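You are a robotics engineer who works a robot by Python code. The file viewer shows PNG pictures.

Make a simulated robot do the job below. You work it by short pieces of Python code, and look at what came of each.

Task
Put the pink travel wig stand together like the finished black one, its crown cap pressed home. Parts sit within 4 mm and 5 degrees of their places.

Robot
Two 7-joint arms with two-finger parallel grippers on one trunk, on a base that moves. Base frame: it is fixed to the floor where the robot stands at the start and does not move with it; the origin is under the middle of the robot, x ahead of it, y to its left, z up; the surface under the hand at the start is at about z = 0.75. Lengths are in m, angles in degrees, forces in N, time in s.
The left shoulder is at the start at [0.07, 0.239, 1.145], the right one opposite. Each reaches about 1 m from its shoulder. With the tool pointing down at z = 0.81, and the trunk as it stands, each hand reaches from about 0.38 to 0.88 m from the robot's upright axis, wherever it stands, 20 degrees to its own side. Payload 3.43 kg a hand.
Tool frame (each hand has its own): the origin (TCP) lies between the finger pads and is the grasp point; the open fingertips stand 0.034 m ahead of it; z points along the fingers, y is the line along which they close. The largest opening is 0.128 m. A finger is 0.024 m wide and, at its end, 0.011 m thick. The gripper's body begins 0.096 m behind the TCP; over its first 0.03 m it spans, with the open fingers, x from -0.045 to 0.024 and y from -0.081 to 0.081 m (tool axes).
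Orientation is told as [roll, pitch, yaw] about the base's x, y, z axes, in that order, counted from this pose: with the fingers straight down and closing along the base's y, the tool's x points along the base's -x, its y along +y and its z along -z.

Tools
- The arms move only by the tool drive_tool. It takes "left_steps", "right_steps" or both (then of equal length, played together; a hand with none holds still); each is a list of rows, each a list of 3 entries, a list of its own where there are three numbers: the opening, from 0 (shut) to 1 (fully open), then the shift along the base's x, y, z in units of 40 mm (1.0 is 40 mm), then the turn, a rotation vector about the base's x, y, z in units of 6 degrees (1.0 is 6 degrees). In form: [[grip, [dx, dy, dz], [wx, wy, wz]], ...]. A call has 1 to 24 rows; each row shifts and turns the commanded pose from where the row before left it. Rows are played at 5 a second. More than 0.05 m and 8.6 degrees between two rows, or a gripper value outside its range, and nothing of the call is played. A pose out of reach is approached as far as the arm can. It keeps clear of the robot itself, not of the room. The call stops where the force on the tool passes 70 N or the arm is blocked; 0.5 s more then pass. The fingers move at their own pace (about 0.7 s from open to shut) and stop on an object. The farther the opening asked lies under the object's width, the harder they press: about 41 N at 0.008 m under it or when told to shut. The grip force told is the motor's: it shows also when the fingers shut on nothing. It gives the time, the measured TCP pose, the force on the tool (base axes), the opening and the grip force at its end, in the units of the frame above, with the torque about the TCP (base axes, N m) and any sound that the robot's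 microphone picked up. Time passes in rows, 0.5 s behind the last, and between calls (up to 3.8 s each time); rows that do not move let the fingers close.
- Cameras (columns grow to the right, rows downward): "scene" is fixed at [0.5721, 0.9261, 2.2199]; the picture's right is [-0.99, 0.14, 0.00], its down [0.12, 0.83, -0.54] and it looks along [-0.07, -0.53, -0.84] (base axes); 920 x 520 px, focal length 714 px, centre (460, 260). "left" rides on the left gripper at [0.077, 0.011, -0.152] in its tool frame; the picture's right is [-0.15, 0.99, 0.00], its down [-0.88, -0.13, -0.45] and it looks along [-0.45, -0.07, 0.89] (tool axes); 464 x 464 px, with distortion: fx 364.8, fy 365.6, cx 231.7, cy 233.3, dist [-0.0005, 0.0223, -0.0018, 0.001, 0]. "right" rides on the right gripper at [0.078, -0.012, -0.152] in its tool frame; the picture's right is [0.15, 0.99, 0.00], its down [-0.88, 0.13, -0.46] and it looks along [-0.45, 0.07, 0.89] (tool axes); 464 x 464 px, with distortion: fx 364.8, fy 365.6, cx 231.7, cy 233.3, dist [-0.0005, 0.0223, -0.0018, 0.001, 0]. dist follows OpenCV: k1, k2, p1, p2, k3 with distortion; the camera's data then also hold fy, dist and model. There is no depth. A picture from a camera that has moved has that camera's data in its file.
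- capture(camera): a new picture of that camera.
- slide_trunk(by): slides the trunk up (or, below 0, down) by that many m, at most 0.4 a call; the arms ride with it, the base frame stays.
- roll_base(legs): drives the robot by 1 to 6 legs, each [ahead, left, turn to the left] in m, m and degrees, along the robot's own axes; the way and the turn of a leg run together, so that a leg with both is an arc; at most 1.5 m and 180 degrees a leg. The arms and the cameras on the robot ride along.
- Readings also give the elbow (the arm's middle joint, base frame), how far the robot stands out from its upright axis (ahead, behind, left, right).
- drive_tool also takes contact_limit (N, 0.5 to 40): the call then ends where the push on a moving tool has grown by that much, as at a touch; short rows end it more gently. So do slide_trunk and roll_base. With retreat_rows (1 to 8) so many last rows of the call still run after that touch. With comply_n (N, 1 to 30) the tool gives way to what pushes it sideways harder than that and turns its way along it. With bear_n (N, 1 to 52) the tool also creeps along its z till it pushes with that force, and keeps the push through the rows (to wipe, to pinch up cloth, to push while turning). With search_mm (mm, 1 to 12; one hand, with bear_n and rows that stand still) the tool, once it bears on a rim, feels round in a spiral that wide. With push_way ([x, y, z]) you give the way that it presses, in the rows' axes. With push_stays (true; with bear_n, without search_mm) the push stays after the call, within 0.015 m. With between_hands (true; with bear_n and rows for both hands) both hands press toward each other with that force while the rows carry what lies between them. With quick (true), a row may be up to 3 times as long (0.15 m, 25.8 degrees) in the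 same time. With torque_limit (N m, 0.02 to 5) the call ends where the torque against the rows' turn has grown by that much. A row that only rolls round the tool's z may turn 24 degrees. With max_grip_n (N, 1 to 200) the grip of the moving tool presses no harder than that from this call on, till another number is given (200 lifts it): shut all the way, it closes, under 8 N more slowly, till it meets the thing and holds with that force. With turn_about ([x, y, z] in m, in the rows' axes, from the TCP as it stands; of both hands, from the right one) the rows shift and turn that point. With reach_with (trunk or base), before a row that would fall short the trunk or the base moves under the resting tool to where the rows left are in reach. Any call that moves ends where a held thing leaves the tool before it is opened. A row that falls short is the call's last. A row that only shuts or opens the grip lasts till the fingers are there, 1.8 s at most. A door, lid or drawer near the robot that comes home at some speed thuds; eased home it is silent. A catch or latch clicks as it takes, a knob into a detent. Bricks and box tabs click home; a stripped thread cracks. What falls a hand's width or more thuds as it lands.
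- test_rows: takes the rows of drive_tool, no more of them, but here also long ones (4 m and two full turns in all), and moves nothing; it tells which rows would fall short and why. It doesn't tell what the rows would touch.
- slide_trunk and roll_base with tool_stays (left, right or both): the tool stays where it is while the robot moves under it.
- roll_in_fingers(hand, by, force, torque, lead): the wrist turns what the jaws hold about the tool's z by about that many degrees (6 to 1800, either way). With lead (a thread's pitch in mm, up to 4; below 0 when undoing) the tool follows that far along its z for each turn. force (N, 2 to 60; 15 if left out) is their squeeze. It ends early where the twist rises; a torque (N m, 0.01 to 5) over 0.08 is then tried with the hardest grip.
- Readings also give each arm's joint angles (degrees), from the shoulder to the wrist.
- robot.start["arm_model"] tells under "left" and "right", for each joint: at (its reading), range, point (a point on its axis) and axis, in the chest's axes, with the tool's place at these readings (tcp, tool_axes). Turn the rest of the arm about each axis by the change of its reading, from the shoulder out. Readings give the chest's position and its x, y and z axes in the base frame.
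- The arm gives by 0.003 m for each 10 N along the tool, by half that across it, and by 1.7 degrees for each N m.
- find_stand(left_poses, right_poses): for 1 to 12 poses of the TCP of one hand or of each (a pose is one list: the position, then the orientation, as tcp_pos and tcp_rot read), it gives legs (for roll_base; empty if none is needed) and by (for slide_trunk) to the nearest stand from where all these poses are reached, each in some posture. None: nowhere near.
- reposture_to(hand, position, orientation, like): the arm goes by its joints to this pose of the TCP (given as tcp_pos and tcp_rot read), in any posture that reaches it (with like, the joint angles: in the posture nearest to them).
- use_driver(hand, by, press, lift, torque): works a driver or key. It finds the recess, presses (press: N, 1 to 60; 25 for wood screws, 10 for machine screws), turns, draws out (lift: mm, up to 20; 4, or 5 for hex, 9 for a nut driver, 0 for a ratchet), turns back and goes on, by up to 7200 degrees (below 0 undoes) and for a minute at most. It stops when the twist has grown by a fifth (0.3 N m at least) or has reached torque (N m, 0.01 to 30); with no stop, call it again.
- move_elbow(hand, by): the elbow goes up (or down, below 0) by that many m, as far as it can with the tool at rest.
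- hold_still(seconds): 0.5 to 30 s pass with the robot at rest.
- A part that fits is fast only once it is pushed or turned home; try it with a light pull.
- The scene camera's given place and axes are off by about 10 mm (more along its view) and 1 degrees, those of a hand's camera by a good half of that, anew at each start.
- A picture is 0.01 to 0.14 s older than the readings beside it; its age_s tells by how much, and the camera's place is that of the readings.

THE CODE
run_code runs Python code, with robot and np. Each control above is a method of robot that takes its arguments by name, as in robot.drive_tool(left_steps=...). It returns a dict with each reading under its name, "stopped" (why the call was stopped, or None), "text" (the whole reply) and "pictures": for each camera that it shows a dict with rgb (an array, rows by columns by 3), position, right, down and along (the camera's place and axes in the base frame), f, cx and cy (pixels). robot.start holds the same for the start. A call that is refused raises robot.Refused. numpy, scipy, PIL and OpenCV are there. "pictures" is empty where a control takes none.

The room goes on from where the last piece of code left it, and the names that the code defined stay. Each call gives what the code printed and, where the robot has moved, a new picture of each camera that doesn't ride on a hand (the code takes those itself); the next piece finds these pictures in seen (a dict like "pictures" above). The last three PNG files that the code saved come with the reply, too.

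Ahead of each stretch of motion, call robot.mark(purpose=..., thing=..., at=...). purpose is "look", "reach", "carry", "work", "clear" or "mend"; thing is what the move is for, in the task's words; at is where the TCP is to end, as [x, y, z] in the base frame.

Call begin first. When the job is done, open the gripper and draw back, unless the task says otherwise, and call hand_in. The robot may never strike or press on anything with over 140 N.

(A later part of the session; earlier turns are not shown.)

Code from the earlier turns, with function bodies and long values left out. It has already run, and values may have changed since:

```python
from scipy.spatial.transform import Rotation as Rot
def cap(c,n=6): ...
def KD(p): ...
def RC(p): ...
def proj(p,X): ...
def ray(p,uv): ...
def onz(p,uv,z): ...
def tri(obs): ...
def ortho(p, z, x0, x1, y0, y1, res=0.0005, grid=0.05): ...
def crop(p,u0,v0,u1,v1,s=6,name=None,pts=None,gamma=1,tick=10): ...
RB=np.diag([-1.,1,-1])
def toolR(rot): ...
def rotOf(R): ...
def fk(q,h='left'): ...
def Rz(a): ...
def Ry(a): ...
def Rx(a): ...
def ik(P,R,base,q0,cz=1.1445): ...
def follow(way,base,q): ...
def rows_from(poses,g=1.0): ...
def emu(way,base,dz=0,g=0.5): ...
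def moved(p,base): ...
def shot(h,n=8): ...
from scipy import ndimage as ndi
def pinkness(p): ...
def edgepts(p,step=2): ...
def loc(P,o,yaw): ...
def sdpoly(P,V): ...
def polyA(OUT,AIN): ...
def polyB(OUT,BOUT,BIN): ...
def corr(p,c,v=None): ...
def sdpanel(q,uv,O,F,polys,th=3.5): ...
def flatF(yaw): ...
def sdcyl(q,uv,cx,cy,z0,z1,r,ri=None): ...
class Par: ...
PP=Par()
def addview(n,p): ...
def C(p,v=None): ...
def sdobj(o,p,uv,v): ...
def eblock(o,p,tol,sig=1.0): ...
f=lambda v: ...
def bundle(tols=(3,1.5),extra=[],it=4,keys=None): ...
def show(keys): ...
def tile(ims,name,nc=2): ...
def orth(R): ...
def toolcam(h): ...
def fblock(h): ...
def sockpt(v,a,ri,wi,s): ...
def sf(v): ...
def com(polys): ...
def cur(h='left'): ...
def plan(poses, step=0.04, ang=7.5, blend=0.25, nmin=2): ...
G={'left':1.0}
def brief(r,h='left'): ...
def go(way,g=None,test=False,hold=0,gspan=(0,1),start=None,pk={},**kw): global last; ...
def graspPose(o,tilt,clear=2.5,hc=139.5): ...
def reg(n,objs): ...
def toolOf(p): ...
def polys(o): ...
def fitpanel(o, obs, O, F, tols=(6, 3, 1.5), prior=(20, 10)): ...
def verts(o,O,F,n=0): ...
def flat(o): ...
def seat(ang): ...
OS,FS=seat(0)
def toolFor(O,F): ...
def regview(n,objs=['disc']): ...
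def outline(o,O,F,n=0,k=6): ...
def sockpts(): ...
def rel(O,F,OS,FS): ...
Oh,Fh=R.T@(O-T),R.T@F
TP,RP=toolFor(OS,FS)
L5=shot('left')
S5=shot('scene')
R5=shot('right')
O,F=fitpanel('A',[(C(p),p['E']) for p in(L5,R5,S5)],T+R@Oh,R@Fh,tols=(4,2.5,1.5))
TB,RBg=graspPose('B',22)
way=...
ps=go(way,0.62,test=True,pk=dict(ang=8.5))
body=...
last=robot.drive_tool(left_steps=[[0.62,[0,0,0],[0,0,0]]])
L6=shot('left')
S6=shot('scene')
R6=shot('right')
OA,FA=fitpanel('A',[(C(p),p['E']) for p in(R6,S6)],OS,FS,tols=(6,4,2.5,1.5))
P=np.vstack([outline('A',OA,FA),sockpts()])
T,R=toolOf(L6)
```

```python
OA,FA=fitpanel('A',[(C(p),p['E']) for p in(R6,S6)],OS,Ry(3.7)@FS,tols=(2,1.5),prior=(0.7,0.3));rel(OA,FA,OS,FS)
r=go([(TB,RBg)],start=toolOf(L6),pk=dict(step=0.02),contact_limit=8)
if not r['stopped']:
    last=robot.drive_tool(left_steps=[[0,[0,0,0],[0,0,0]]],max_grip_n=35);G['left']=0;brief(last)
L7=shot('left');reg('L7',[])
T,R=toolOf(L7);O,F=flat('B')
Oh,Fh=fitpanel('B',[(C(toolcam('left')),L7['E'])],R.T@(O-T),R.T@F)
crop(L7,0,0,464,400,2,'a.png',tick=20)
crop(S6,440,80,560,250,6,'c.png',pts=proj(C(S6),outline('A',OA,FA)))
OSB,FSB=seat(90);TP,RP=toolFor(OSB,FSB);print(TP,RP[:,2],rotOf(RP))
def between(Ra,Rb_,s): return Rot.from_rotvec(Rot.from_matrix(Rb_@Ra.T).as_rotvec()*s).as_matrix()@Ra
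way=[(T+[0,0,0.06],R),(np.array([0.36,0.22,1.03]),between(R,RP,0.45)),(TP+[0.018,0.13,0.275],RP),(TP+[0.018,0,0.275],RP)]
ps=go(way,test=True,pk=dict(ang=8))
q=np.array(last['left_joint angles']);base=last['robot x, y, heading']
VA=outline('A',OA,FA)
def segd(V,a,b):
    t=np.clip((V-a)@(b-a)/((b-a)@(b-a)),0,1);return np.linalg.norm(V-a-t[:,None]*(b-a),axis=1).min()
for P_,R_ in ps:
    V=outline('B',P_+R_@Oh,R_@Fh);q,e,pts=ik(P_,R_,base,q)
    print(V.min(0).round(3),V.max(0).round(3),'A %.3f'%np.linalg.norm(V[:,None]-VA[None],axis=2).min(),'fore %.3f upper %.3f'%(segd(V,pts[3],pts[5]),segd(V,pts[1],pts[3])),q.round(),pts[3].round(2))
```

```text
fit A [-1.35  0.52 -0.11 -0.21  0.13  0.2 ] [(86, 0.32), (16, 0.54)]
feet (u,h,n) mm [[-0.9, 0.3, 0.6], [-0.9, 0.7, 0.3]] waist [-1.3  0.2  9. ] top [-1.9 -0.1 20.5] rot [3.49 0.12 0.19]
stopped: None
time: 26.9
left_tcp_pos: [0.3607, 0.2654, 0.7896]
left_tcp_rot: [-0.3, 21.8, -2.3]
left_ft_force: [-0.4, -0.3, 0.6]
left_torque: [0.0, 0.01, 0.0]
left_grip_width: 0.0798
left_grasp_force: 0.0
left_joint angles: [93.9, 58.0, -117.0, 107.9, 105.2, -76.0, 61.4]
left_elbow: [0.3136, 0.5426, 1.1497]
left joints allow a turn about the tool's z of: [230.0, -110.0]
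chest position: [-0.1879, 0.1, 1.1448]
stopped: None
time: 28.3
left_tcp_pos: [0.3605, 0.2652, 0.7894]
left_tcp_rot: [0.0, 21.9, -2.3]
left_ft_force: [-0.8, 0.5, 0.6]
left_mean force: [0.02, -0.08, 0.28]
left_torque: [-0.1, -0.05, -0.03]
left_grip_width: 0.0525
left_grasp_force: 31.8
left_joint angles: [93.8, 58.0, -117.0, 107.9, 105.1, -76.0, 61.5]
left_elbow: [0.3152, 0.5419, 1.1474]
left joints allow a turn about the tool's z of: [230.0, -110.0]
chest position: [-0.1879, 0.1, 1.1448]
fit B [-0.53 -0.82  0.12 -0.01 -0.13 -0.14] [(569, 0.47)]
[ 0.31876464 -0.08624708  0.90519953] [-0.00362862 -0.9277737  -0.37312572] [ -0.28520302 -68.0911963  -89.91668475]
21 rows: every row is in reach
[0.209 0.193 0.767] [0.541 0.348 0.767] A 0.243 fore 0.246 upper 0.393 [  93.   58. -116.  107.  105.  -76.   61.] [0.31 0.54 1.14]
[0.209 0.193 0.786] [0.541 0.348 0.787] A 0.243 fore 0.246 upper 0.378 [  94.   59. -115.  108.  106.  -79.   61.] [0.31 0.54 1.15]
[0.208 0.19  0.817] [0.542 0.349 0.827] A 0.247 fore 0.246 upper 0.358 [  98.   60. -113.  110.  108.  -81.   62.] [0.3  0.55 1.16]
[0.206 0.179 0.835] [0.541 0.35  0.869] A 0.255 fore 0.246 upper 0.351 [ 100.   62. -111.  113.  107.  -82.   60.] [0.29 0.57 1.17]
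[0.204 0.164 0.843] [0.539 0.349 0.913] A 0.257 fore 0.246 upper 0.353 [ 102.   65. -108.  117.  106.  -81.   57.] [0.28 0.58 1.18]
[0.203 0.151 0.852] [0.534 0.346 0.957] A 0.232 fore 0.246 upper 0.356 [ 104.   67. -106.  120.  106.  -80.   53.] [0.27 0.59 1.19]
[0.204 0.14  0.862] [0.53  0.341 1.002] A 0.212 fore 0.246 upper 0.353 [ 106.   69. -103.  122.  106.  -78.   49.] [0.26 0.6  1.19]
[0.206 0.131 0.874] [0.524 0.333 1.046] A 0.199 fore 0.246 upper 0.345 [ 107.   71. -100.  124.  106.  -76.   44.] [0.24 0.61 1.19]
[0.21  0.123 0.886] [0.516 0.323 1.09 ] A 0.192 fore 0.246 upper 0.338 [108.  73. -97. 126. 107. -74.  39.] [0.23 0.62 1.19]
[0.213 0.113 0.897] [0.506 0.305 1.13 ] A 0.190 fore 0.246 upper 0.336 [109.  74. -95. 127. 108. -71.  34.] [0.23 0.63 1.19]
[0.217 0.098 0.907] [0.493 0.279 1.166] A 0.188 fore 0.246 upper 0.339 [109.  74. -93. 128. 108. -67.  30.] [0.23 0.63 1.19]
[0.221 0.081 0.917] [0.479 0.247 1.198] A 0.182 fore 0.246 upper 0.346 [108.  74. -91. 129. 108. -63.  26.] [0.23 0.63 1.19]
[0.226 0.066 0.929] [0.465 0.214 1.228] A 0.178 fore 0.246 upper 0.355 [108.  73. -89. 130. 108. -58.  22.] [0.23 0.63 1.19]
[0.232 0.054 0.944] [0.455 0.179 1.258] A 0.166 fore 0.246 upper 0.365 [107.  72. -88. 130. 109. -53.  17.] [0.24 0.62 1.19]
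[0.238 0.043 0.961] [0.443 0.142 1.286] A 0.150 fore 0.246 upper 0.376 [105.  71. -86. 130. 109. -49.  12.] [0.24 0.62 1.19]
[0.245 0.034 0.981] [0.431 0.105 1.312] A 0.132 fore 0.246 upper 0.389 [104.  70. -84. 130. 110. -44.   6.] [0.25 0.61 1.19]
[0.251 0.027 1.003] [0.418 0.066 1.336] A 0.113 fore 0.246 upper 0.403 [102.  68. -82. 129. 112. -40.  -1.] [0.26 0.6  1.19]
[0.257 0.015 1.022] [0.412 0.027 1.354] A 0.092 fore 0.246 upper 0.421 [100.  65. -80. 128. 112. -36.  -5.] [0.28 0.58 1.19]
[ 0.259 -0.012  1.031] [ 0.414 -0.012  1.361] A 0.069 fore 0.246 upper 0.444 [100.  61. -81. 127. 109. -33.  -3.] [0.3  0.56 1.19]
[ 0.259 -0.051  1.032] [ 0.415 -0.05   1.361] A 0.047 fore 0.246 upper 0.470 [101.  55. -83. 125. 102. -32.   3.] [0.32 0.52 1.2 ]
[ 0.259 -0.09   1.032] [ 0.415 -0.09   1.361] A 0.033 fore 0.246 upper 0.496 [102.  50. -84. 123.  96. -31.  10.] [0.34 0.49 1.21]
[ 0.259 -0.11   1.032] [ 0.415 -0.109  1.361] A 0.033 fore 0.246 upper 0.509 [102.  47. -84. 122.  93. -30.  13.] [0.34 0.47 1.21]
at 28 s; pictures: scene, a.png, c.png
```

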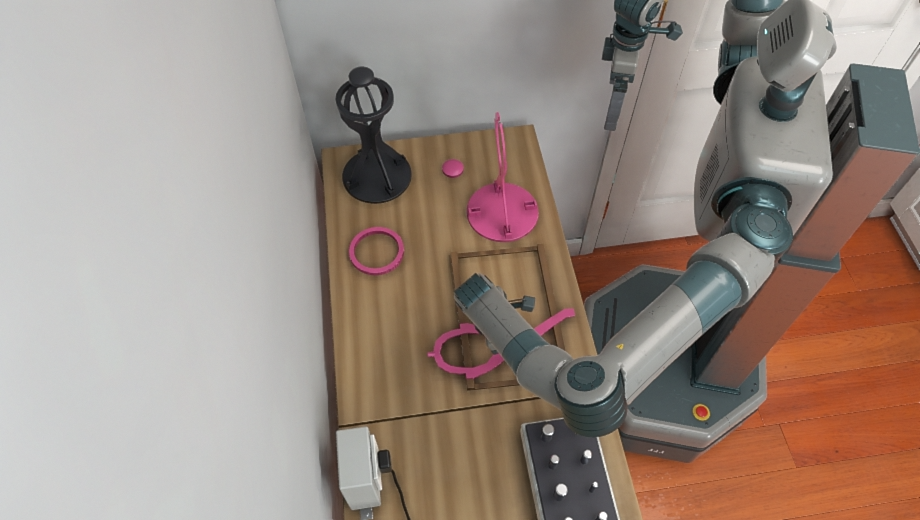

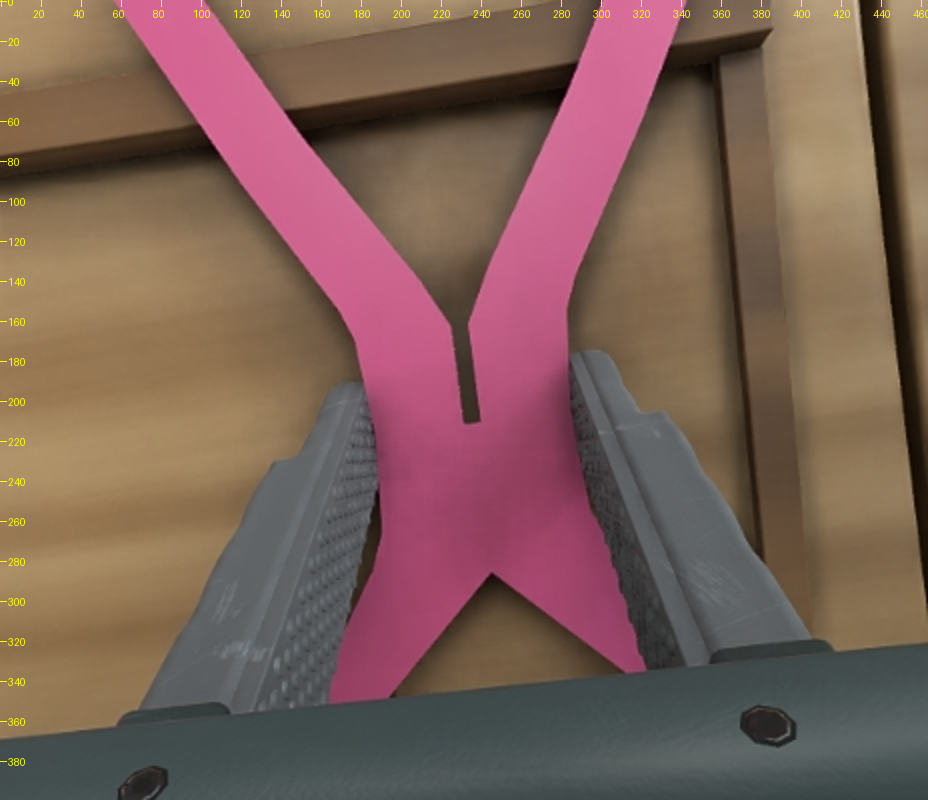

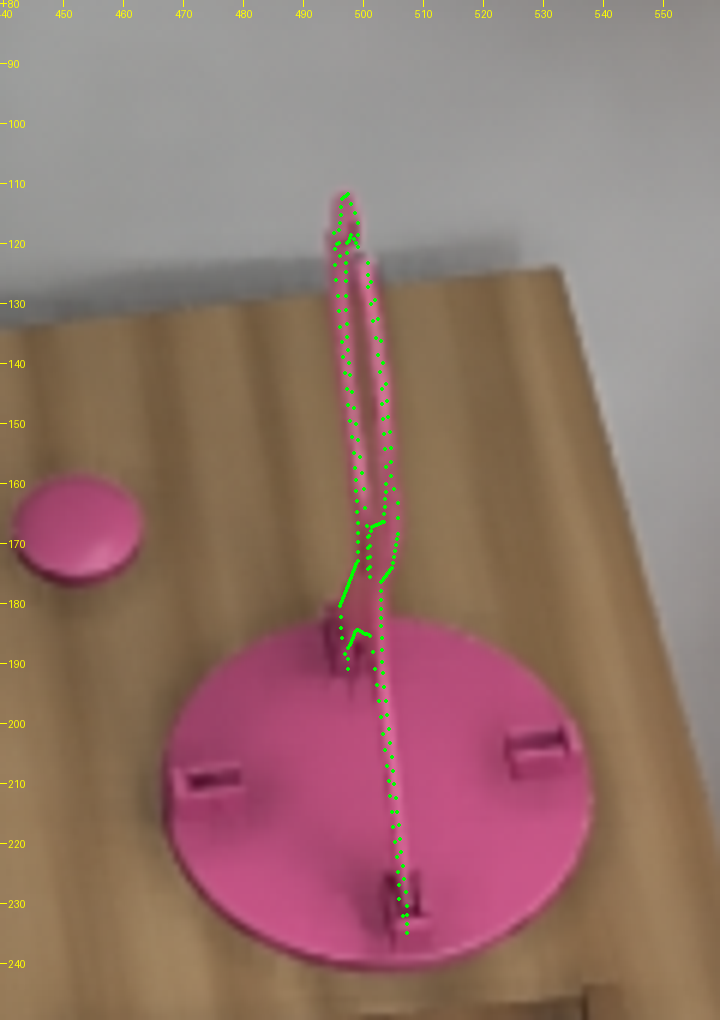

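```python
way=[(T+[0,0,0.06],R),(np.array([0.36,0.22,1.03]),between(R,RP,0.45)),(TP+[0.018,0.13,0.272],RP),(TP+[0.018,-0.0012,0.268],RP)]
robot.mark(purpose="carry",thing="pink panel with the peg",at=TP.tolist())
go(way,pk=dict(ang=8))
L8=shot('left');S8=shot('scene');R8=shot('right')
reg('L8',[]);regview('R8');reg('S8',[])
Oh,Fh=fitpanel('B',[(C(toolcam('left')),L8['E'])],Oh,Fh,tols=(3,1.5))
T,R=toolOf(L8);rel(T+R@Oh,R@Fh,OSB,FSB)
O,F=fitpanel('B',[(C(p),p['E']) for p in(L8,S8)],T+R@Oh,R@Fh,tols=(2.5,1.5));rel(O,F,OSB,FSB)
P=np.vstack([outline('B',O,F),outline('A',OA,FA)])
crop(L8,0,0,464,400,2,'a.png',pts=proj(C(L8),P),tick=20);crop(R8,200,190,360,370,6,'b.png',pts=proj(C(R8),P));crop(S8,440,0,560,250,5,'c.png',pts=proj(C(S8),P))
```

```text
stopped: None
time: 33.1
left_tcp_pos: [0.3403, -0.0874, 1.1741]
left_tcp_rot: [-0.4, -68.3, -89.8]
left_ft_force: [0.0, -0.6, -0.1]
left_torque: [0.0, -0.01, 0.02]
left_grip_width: 0.0525
left_grasp_force: 31.7
left_joint angles: [109.8, 46.6, -94.8, 122.7, 93.6, -23.2, 13.9]
left_elbow: [0.339, 0.4707, 1.2476]
left joints allow a turn about the tool's z of: [180.0, -220.0]
chest position: [-0.1866, 0.0972, 1.1452]
R8 [ 0.79  0.2  -0.36  0.08  0.02  0.01] [(123, np.float64(0.3))]
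fit B [ 0.06  0.03 -1.53  0.25 -0.46  0.02] [(558, 0.5)]
feet (u,h,n) mm [[-20.8, 268.2, -4.0], [-20.8, 268.3, -2.9]] waist [-20.9 268.3  -2.6] top [-21.1 268.3  -1.4] rot [ 0.36 -0.43  0.04]
fit B [ 0.01  0.15 -0.55 -0.8   0.95 -0.01] [(555, 0.52), (194, 0.27)]
feet (u,h,n) mm [[-20.8, 268.4, -1.4], [-20.8, 268.5, -2.7]] waist [-20.9 268.4  -3.1] top [-21.  268.4  -4.6] rot [-0.44  0.52  0.04]
at 33 s; pictures: scene, a.png, b.png, c.png
```

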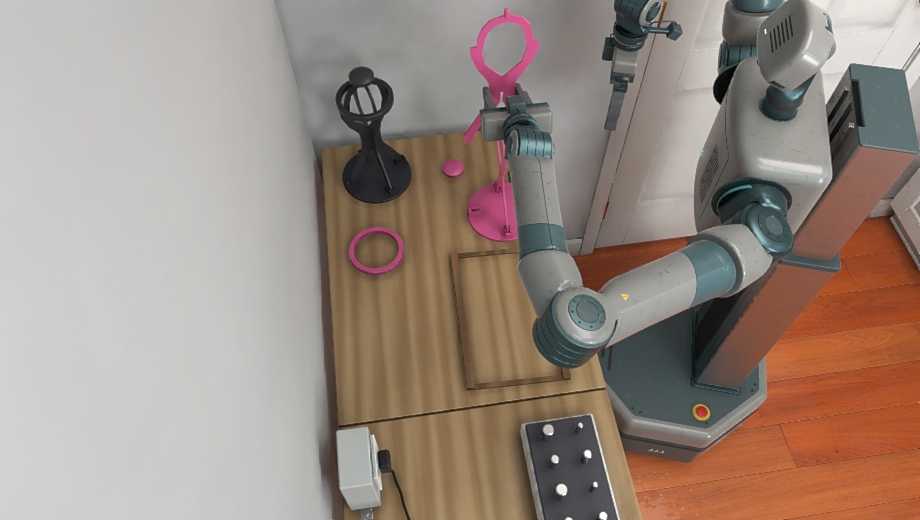

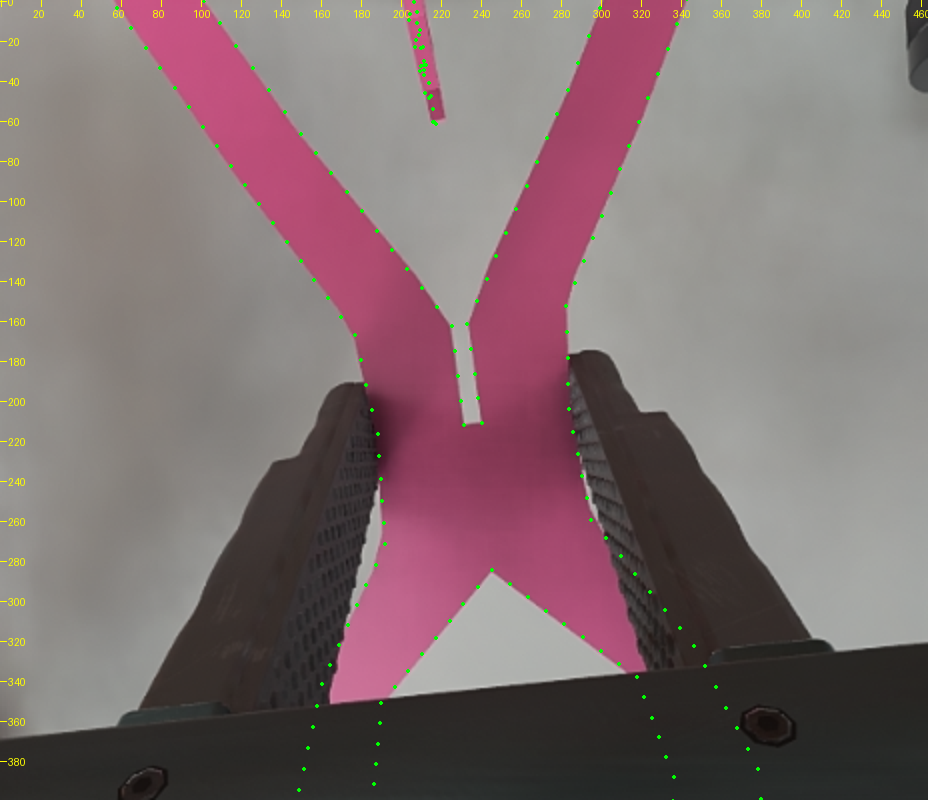

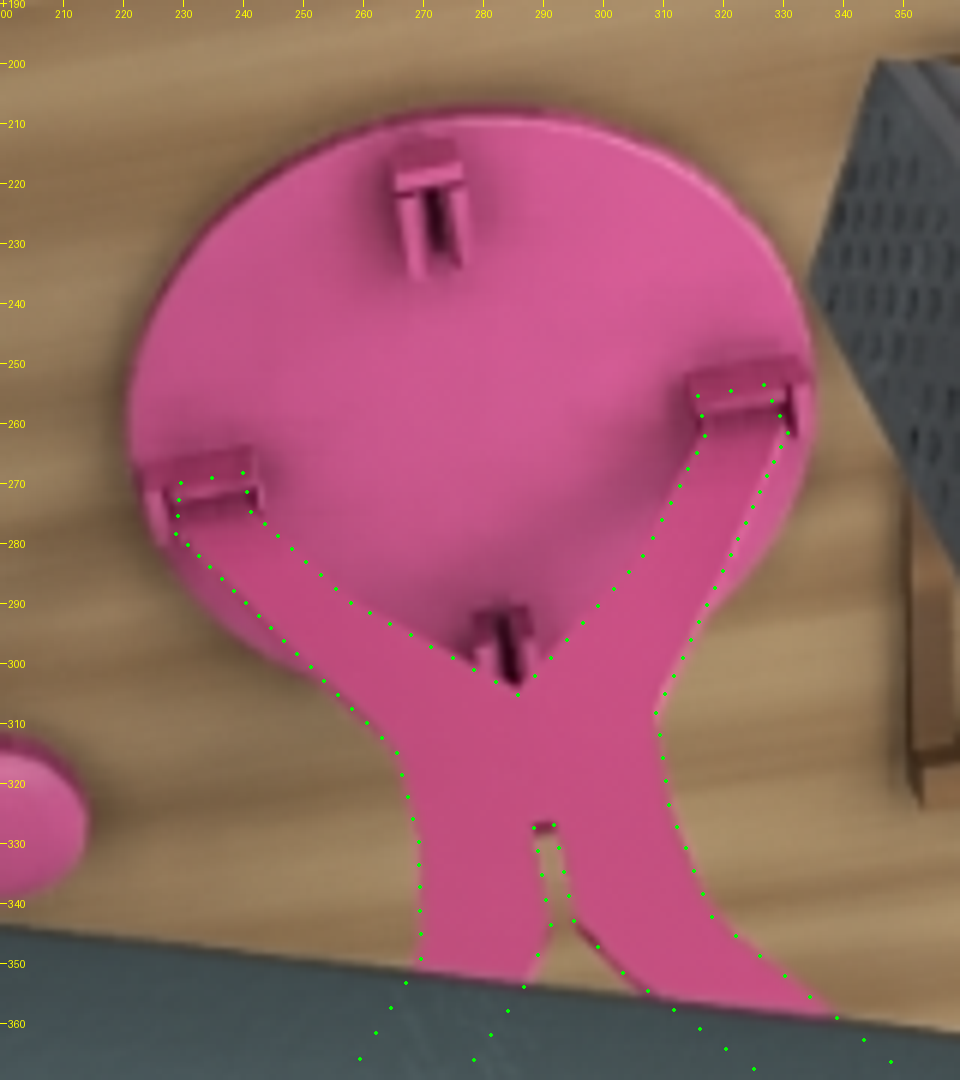

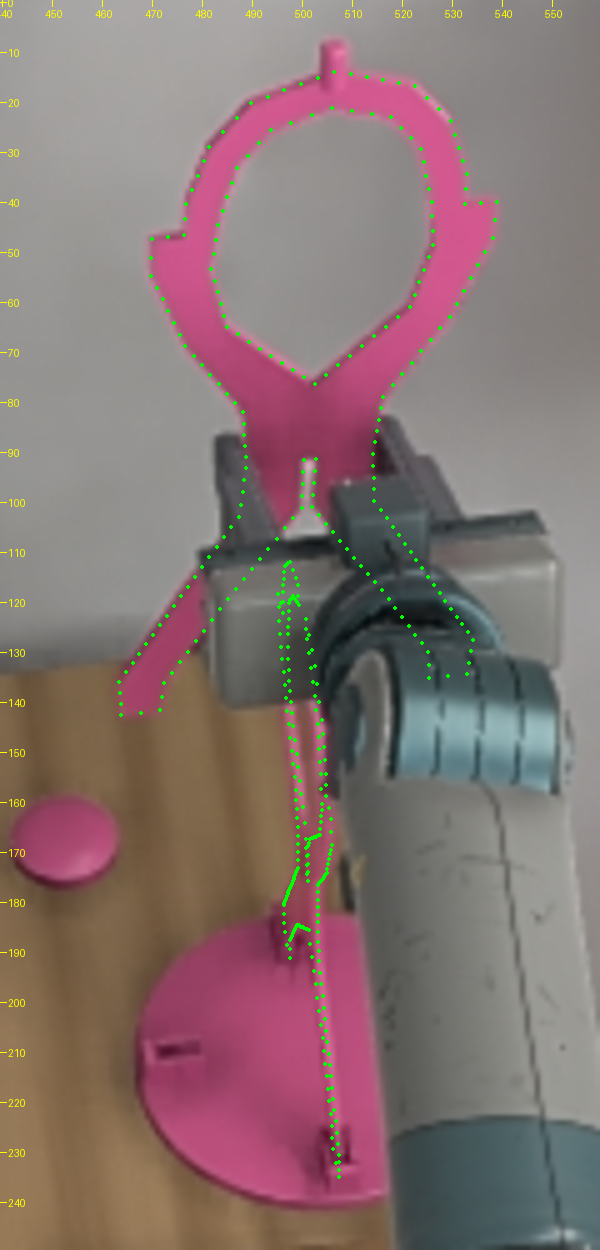

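```python
T7,R7_=toolOf(L7);O,F=flat('B')
Oh,Fh=fitpanel('B',[(C(toolcam('left')),L7['E'])],R7_.T@(O-T7),R7_.T@F)
TP,RP=toolFor(OSB,FSB)
way=[(TP+[0.017,-0.001,0.21],RP),(TP+[0.007,-0.001,0.046],RP)]
go(way,test=True,pk=dict(step=0.02))
go(way,pk=dict(step=0.02))
L9=shot('left');S9=shot('scene');R9=shot('right')
reg('L9',[]);regview('R9');reg('S9',[])
T,R=toolOf(L9);rel(T+R@Oh,R@Fh,OSB,FSB)
O,F=fitpanel('B',[(C(p),p['E']) for p in(L9,S9,R9)],T+R@Oh,R@Fh,tols=(2.5,1.5),prior=(0.5,0.2));rel(O,F,OSB,FSB)
P=np.vstack([outline('B',O,F),outline('A',OA,FA)])
crop(L9,0,0,464,400,2,'a.png',pts=proj(C(L9),P),tick=20);crop(R9,230,200,330,360,7,'b.png',pts=proj(C(R9),np.vstack([outline('B',O,F),sockpts()])));crop(S9,440,70,560,250,6,'c.png',pts=proj(C(S9),P))
```

```text
fit B [-0.53 -0.82  0.12 -0.01 -0.13 -0.14] [(569, 0.47)]
13 rows: every row is in reach
stopped: None
time: 36.2
left_tcp_pos: [0.3239, -0.0879, 0.951]
left_tcp_rot: [-0.4, -68.3, -89.7]
left_ft_force: [0.0, -0.4, -0.2]
left_torque: [0.02, -0.01, 0.03]
left_grip_width: 0.0525
left_grasp_force: 32.5
left_joint angles: [77.8, 46.7, -92.8, 125.8, 48.8, -19.6, 29.7]
left_elbow: [0.3482, 0.4674, 1.077]
left joints allow a turn about the tool's z of: [330.0, -200.0]
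chest position: [-0.1865, 0.097, 1.1451]
R9 [ 0.95  0.38 -0.43  0.05  0.02 -0.02] [(124, np.float64(0.26))]
feet (u,h,n) mm [[-5.2, 46.2, -1.5], [-5.2, 46.4, -1.6]] waist [-5.4 46.3 -1.2] top [-5.6 46.3 -0.7] rot [0.14 0.07 0.08]
fit B [-0.04 -0.04 -0.38 -0.78 -0.12  0.01] [(485, 0.5), (147, 0.46), (1, 0.0)]
feet (u,h,n) mm [[-5.2, 46.2, -0.1], [-5.2, 46.4, 0.0]] waist [-5.4 46.3 -1.6] top [-5.7 46.3 -3.7] rot [-0.64 -0.05  0.08]
at 36 s; pictures: scene, a.png, b.png, c.png
```

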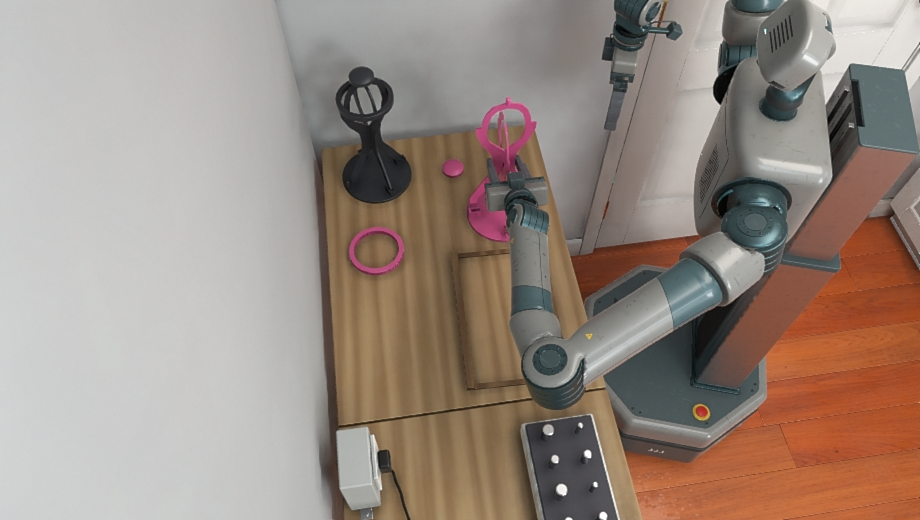

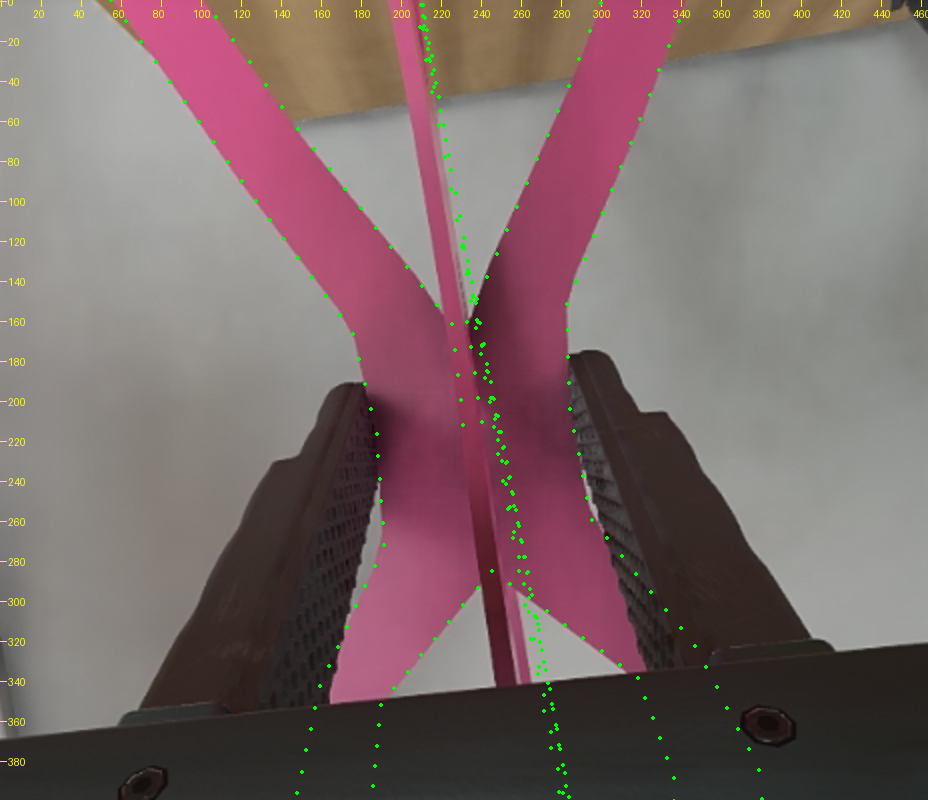

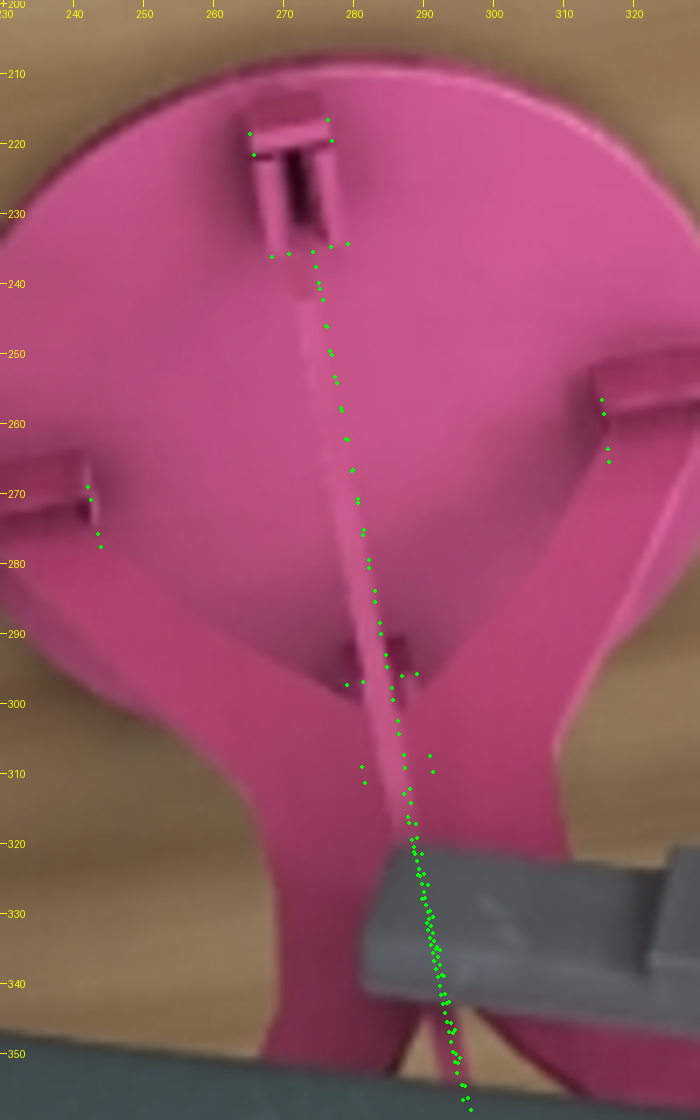

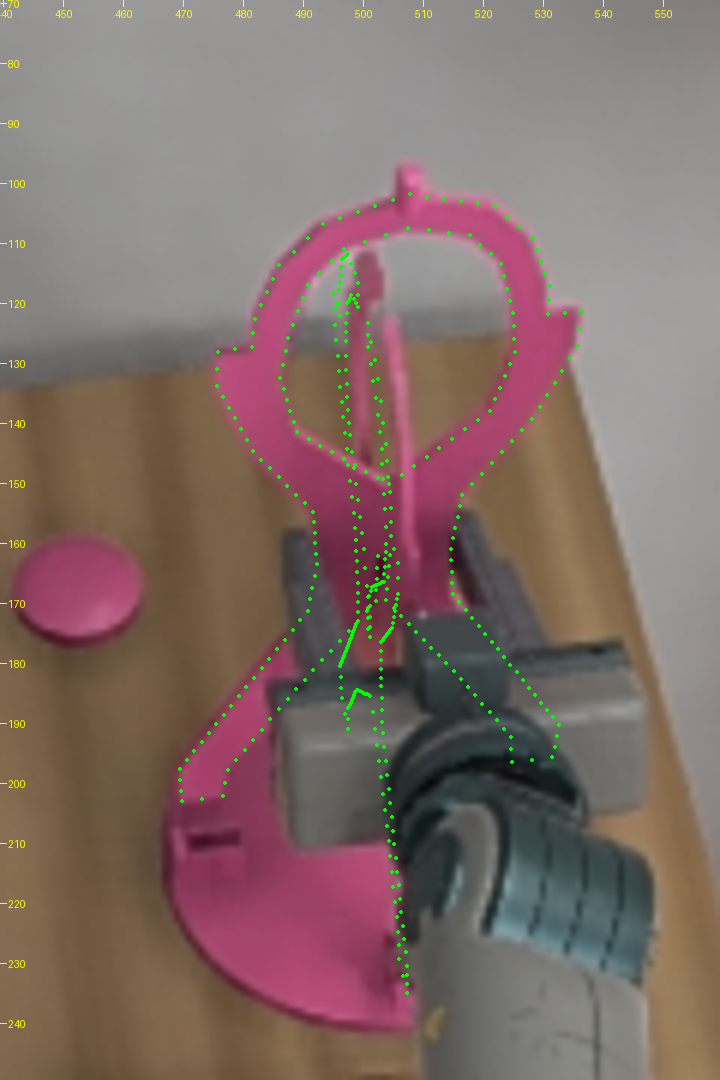

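```python
R9b=cap('right',20);R9['rgbf']=R9b['rgbf'];R9['rgb']=R9b['rgb']
def enh(p,u0,v0,u1,v1,s=12,pts=None):
    q=dict(p);a=p['rgbf'].mean(2);w=a[v0:v1,u0:u1];l,h=np.percentile(w,[2,99.5])
    q['rgb']=np.repeat((np.clip((a-l)/(h-l),0,1)*255).astype(np.uint8)[...,None],3,2)
    return crop(q,u0,v0,u1,v1,s,pts=pts,tick=5)
def edgeprof(p,dx,dz):
    q=C(p);O_=PP.v['OUT'];ns=np.arange(-9,6.1,0.75)
    print('   n',' '.join('%4.1f'%n for n in ns))
    for h in (5,15,28,40,55,70,85,100,110,175,185):
        hs=h+np.linspace(-3,3,7);u=np.interp(hs,O_[1:8,1],O_[1:8,0]);row=[]
        for n in ns:
            uv=proj(q,OSB+[dx,0,dz]+np.c_[u,hs,np.full(7,n)]/1000@FSB.T)
            row.append(ndi.map_coordinates(p['rgbf'].mean(2),[uv[:,1],uv[:,0]],order=3).mean())
        print('%4d'%h,' '.join('%4d'%x for x in row))
edgeprof(R9,0.0053,0.0463)
tile([enh(R9,255,208,300,290),enh(R9,268,278,313,360)],'a.png')
```

```text
n -9.0 -8.2 -7.5 -6.8 -6.0 -5.2 -4.5 -3.8 -3.0 -2.2 -1.5 -0.8  0.0  0.8  1.5  2.2  3.0  3.8  4.5  5.2  6.0
   5  125  125  126  125  124  123  123  123  122  122  123  125  127  129  129  129  129  129  130  132  134
  15  132  132  132  132  131  127  124  123  124  125  128  132  135  136  136  136  136  137  138  138  139
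  28  136  136  136  136  139  146  148  147  147  146  144  141  139  140  140  140  140  141  141  141  142
  40  137  137  137  137  139  142  143  143  142  142  142  141  140  140  140  140  141  141  141  141  142
  55  133  133  133  132  134  138  142  143  143  143  141  137  135  135  135  136  136  136  136  136  136
  70  116  116  115  115  119  129  138  140  140  139  134  125  117  115  115  115  115  115  115  115  115
  85   78   75   71   70   81  110  136  140  139  140  126   95   73   70   71   74   81   89   93   94   95
 100  106  106  106  106  111  124  134  137  137  137  132  121  113  111  111  111  110  110  110  110  110
 110   97   97   97   96   97  106  115  117  116  117  114  106   99   98   99   99   99   99  100  101  101
 175   72   72   71   71   71   70   70   70   69   68   67   67   68   68   69   70   72   75   80   83   88
 185   74   73   73   73   73   73   72   72   72   72   72   72   71   71   72   72   72   72   72   71   71
at 36 s; pictures: a.png
```

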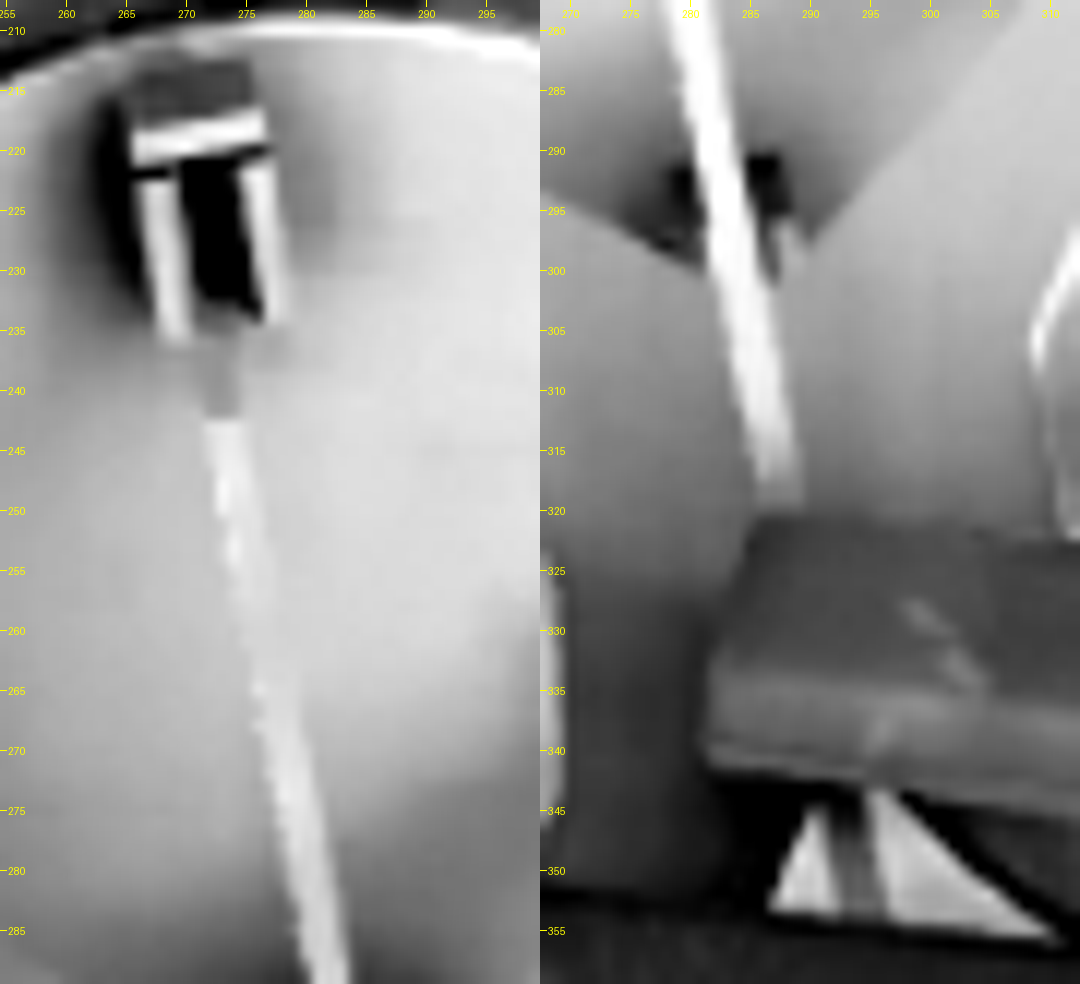

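```python
T,R=toolOf(L9)
r=go([(T+[-0.0012,0.0022,-0.006],R),(T+[-0.0052,0.0024,-0.024],R),(T+[-0.0052,0.0026,-0.0485],R)],start=(T,R),pk=dict(step=0.0035),contact_limit=6,hold=2)
L10=shot('left');S10=shot('scene');R10=shot('right',16)
reg('L10',[]);regview('R10');reg('S10',[])
T,R=toolOf(L10);rel(T+R@Oh,R@Fh,OSB,FSB)
P=np.vstack([outline('B',OSB,FSB),outline('A',OS,FS)])
crop(L10,0,0,464,400,2,'a.png',pts=proj(C(L10),P),tick=20);crop(R10,210,200,350,360,7,'b.png');crop(S10,440,70,560,250,6,'c.png',pts=proj(C(S10),P))
```

```text
stopped: stopped in row 17 (left hand): the force on the tool changed by as much as was asked; the commanded pose now lies on the row's line, as far along as the tool got
time: 40.1
left_tcp_pos: [0.319, -0.0859, 0.9065]
left_tcp_rot: [-0.1, -68.1, -90.3]
left_ft_force: [0.5, 0.2, 0.8]
left_torque: [0.08, -0.02, -0.06]
left_grip_width: 0.0525
left_grasp_force: 32.3
left_joint angles: [71.1, 46.3, -92.1, 124.2, 43.8, -18.4, 28.4]
left_elbow: [0.3373, 0.4691, 1.0384]
left joints allow a turn about the tool's z of: [320.0, -210.0]
chest position: [-0.1866, 0.0971, 1.145]
stopped in row 17 (left hand): the force on the tool changed by as much as was asked; the commanded pose now lies on the row's line, as far along as the tool got
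R10 [ 0.96  0.34 -0.35  0.05 -0.01 -0.03] [(128, np.float64(0.32))]
feet (u,h,n) mm [[-0.7, 0.8, -0.0], [-0.7, 0.5, 0.3]] waist [-0.5  0.6  0.1] top [-0.1  0.6  0.2] rot [ 0.02 -0.13 -0.11]
at 40 s; pictures: scene, a.png, b.png, c.png
```

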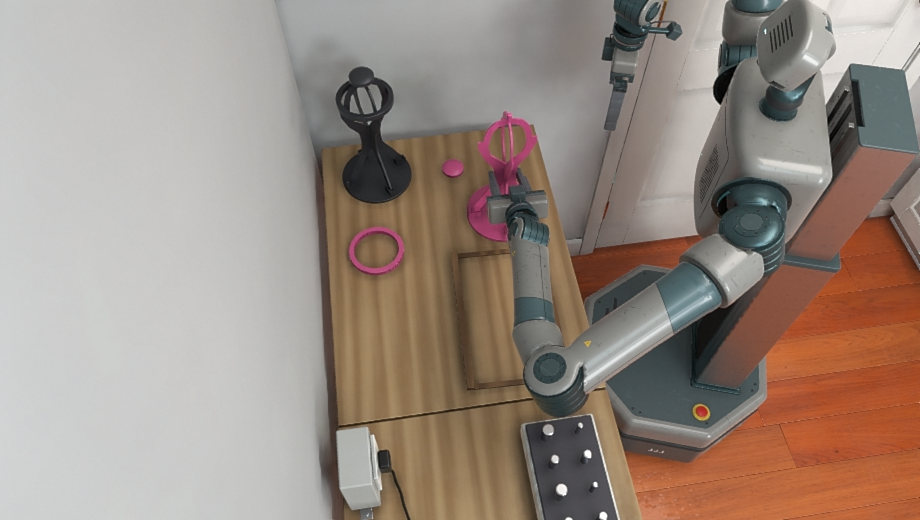

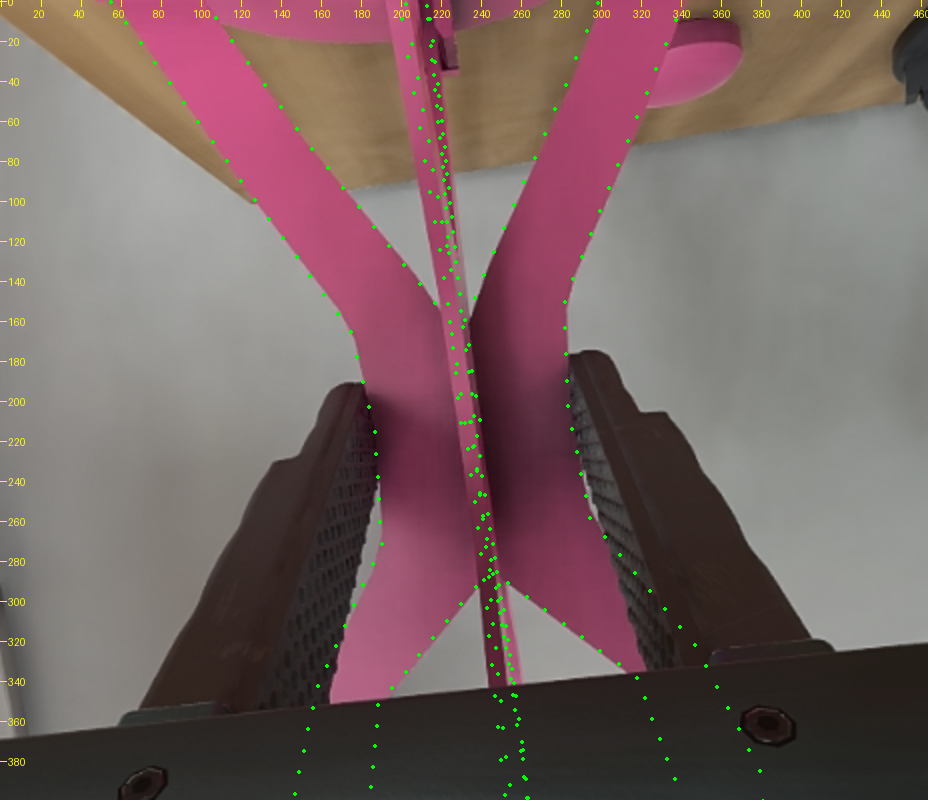

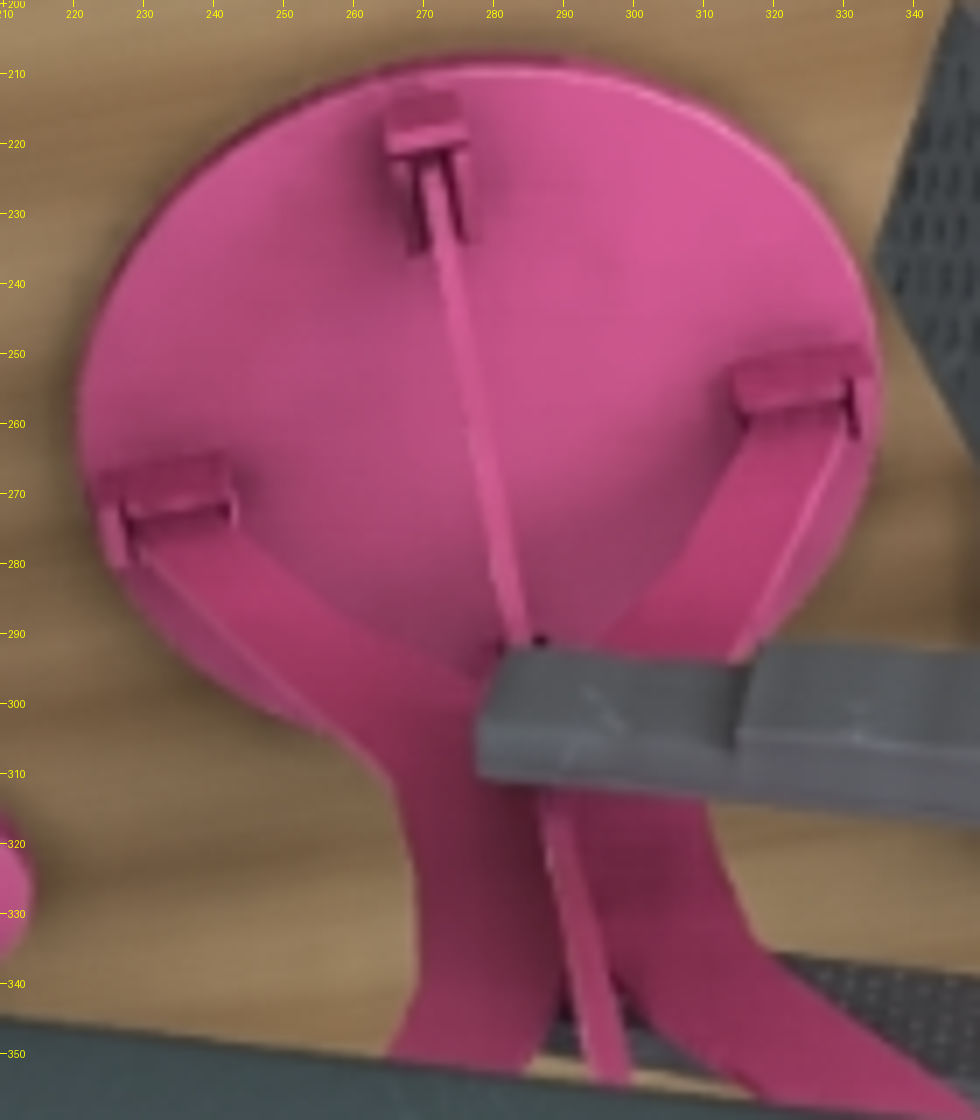

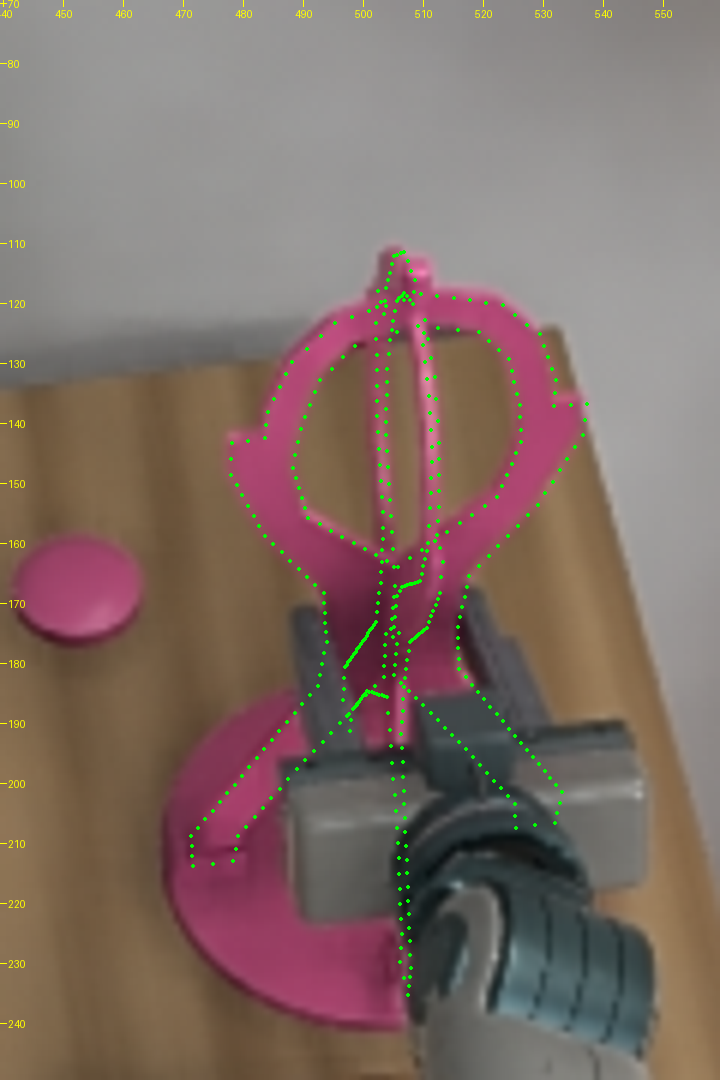

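```python
v=PP.v
RRg=Rz(-135)@RB;ey=RRg[:,1]
def ringGrasp():
    v=PP.v;return np.r_[v['ring'][:2],v['zt'][0]+2.5+34]/1000-0.0592*ey
TR=ringGrasp();print(TR)
T,R=cur()
way=[(T+[0,0.105,0.02],R),(np.array([0.46,0.06,0.91]),between(R,RRg,0.45)),(TR+[0,0,0.045],RRg)]
ps=go(way,0.25,test=True,pk=dict(step=0.035))
VS=np.vstack([outline('B',OSB,FSB),outline('A',OS,FS)])
def handpts(w):
    return np.array([[x,y,z] for x in(-.045,-.01,.024) for y in np.linspace(-.081,.081,7) for z in(-.096,-.126)]+[[x,s*y,z] for x in(-.012,.012) for s in(-1,1) for y in(w/2,w/2+.013) for z in np.linspace(-.09,.034,9)]+[[0.097,0.011,-0.16]])
def chk(ps,w):
    q=np.array(last['left_joint angles']);base=last['robot x, y, heading']
    for P_,R_ in ps:
        V=P_+handpts(w)@R_.T;q,e,pts=ik(P_,R_,base,q)
        print(P_.round(3),'stand %.3f'%np.linalg.norm(V[:,None]-VS[None],axis=2).min(),'fore %.3f upper %.3f'%(segd(VS,pts[3],pts[5]),segd(VS,pts[1],pts[3])),q.round(),pts[3].round(2))
chk(ps,0.079)
```

```text
[0.59856955 0.0043068  0.78740448]
15 rows: every row is in reach
[ 0.319 -0.086  0.906] stand 0.012 fore 0.177 upper 0.467 [ 72.  46. -93. 123.  45. -17.  28.] [0.34 0.47 1.04]
[ 0.319 -0.069  0.909] stand 0.013 fore 0.193 upper 0.476 [ 73.  49. -94. 124.  46. -16.  27.] [0.33 0.48 1.05]
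[ 0.319 -0.036  0.915] stand 0.040 fore 0.227 upper 0.492 [ 76.  54. -99. 127.  49. -12.  24.] [0.32 0.51 1.08]
[ 0.321 -0.003  0.921] stand 0.054 fore 0.259 upper 0.503 [  84.   58. -107.  128.   53.   -8.   21.] [0.31 0.54 1.11]
[0.334 0.019 0.923] stand 0.065 fore 0.277 upper 0.508 [  82.   61. -102.  127.   91.  -12.  -18.] [0.3  0.56 1.11]
[0.359 0.031 0.921] stand 0.075 fore 0.283 upper 0.508 [ 81.  61. -97. 122. 105. -23. -34.] [0.3  0.56 1.1 ]
[0.388 0.039 0.918] stand 0.093 fore 0.288 upper 0.505 [ 82.  59. -94. 116. 110. -33. -41.] [0.31 0.55 1.11]
[0.416 0.047 0.915] stand 0.115 fore 0.296 upper 0.500 [ 84.  57. -94. 110. 112. -42. -47.] [0.32 0.53 1.12]
[0.445 0.054 0.911] stand 0.134 fore 0.302 upper 0.494 [ 86.  54. -94. 103. 112. -50. -51.] [0.33 0.51 1.13]
[0.471 0.054 0.903] stand 0.149 fore 0.302 upper 0.482 [ 88.  50. -95.  97. 111. -56. -55.] [0.34 0.48 1.13]
[0.494 0.046 0.891] stand 0.160 fore 0.296 upper 0.465 [ 89.  45. -96.  91. 109. -61. -58.] [0.36 0.45 1.14]
[0.518 0.037 0.878] stand 0.171 fore 0.289 upper 0.444 [ 90.  39. -98.  84. 107. -66. -62.] [0.37 0.41 1.14]
[0.541 0.028 0.865] stand 0.180 fore 0.276 upper 0.417 [  90.   34. -100.   76.  105.  -70.  -67.] [0.38 0.37 1.14]
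[0.564 0.018 0.852] stand 0.189 fore 0.262 upper 0.386 [  90.   28. -102.   68.  102.  -74.  -71.] [0.38 0.33 1.14]
[0.587 0.009 0.839] stand 0.190 fore 0.251 upper 0.347 [  90.   22. -104.   59.  100.  -77.  -77.] [0.38 0.28 1.14]
[0.599 0.004 0.832] stand 0.192 fore 0.244 upper 0.325 [  89.   18. -104.   54.   98.  -78.  -80.] [0.38 0.26 1.13]
at 40 s; pictures: scene
```

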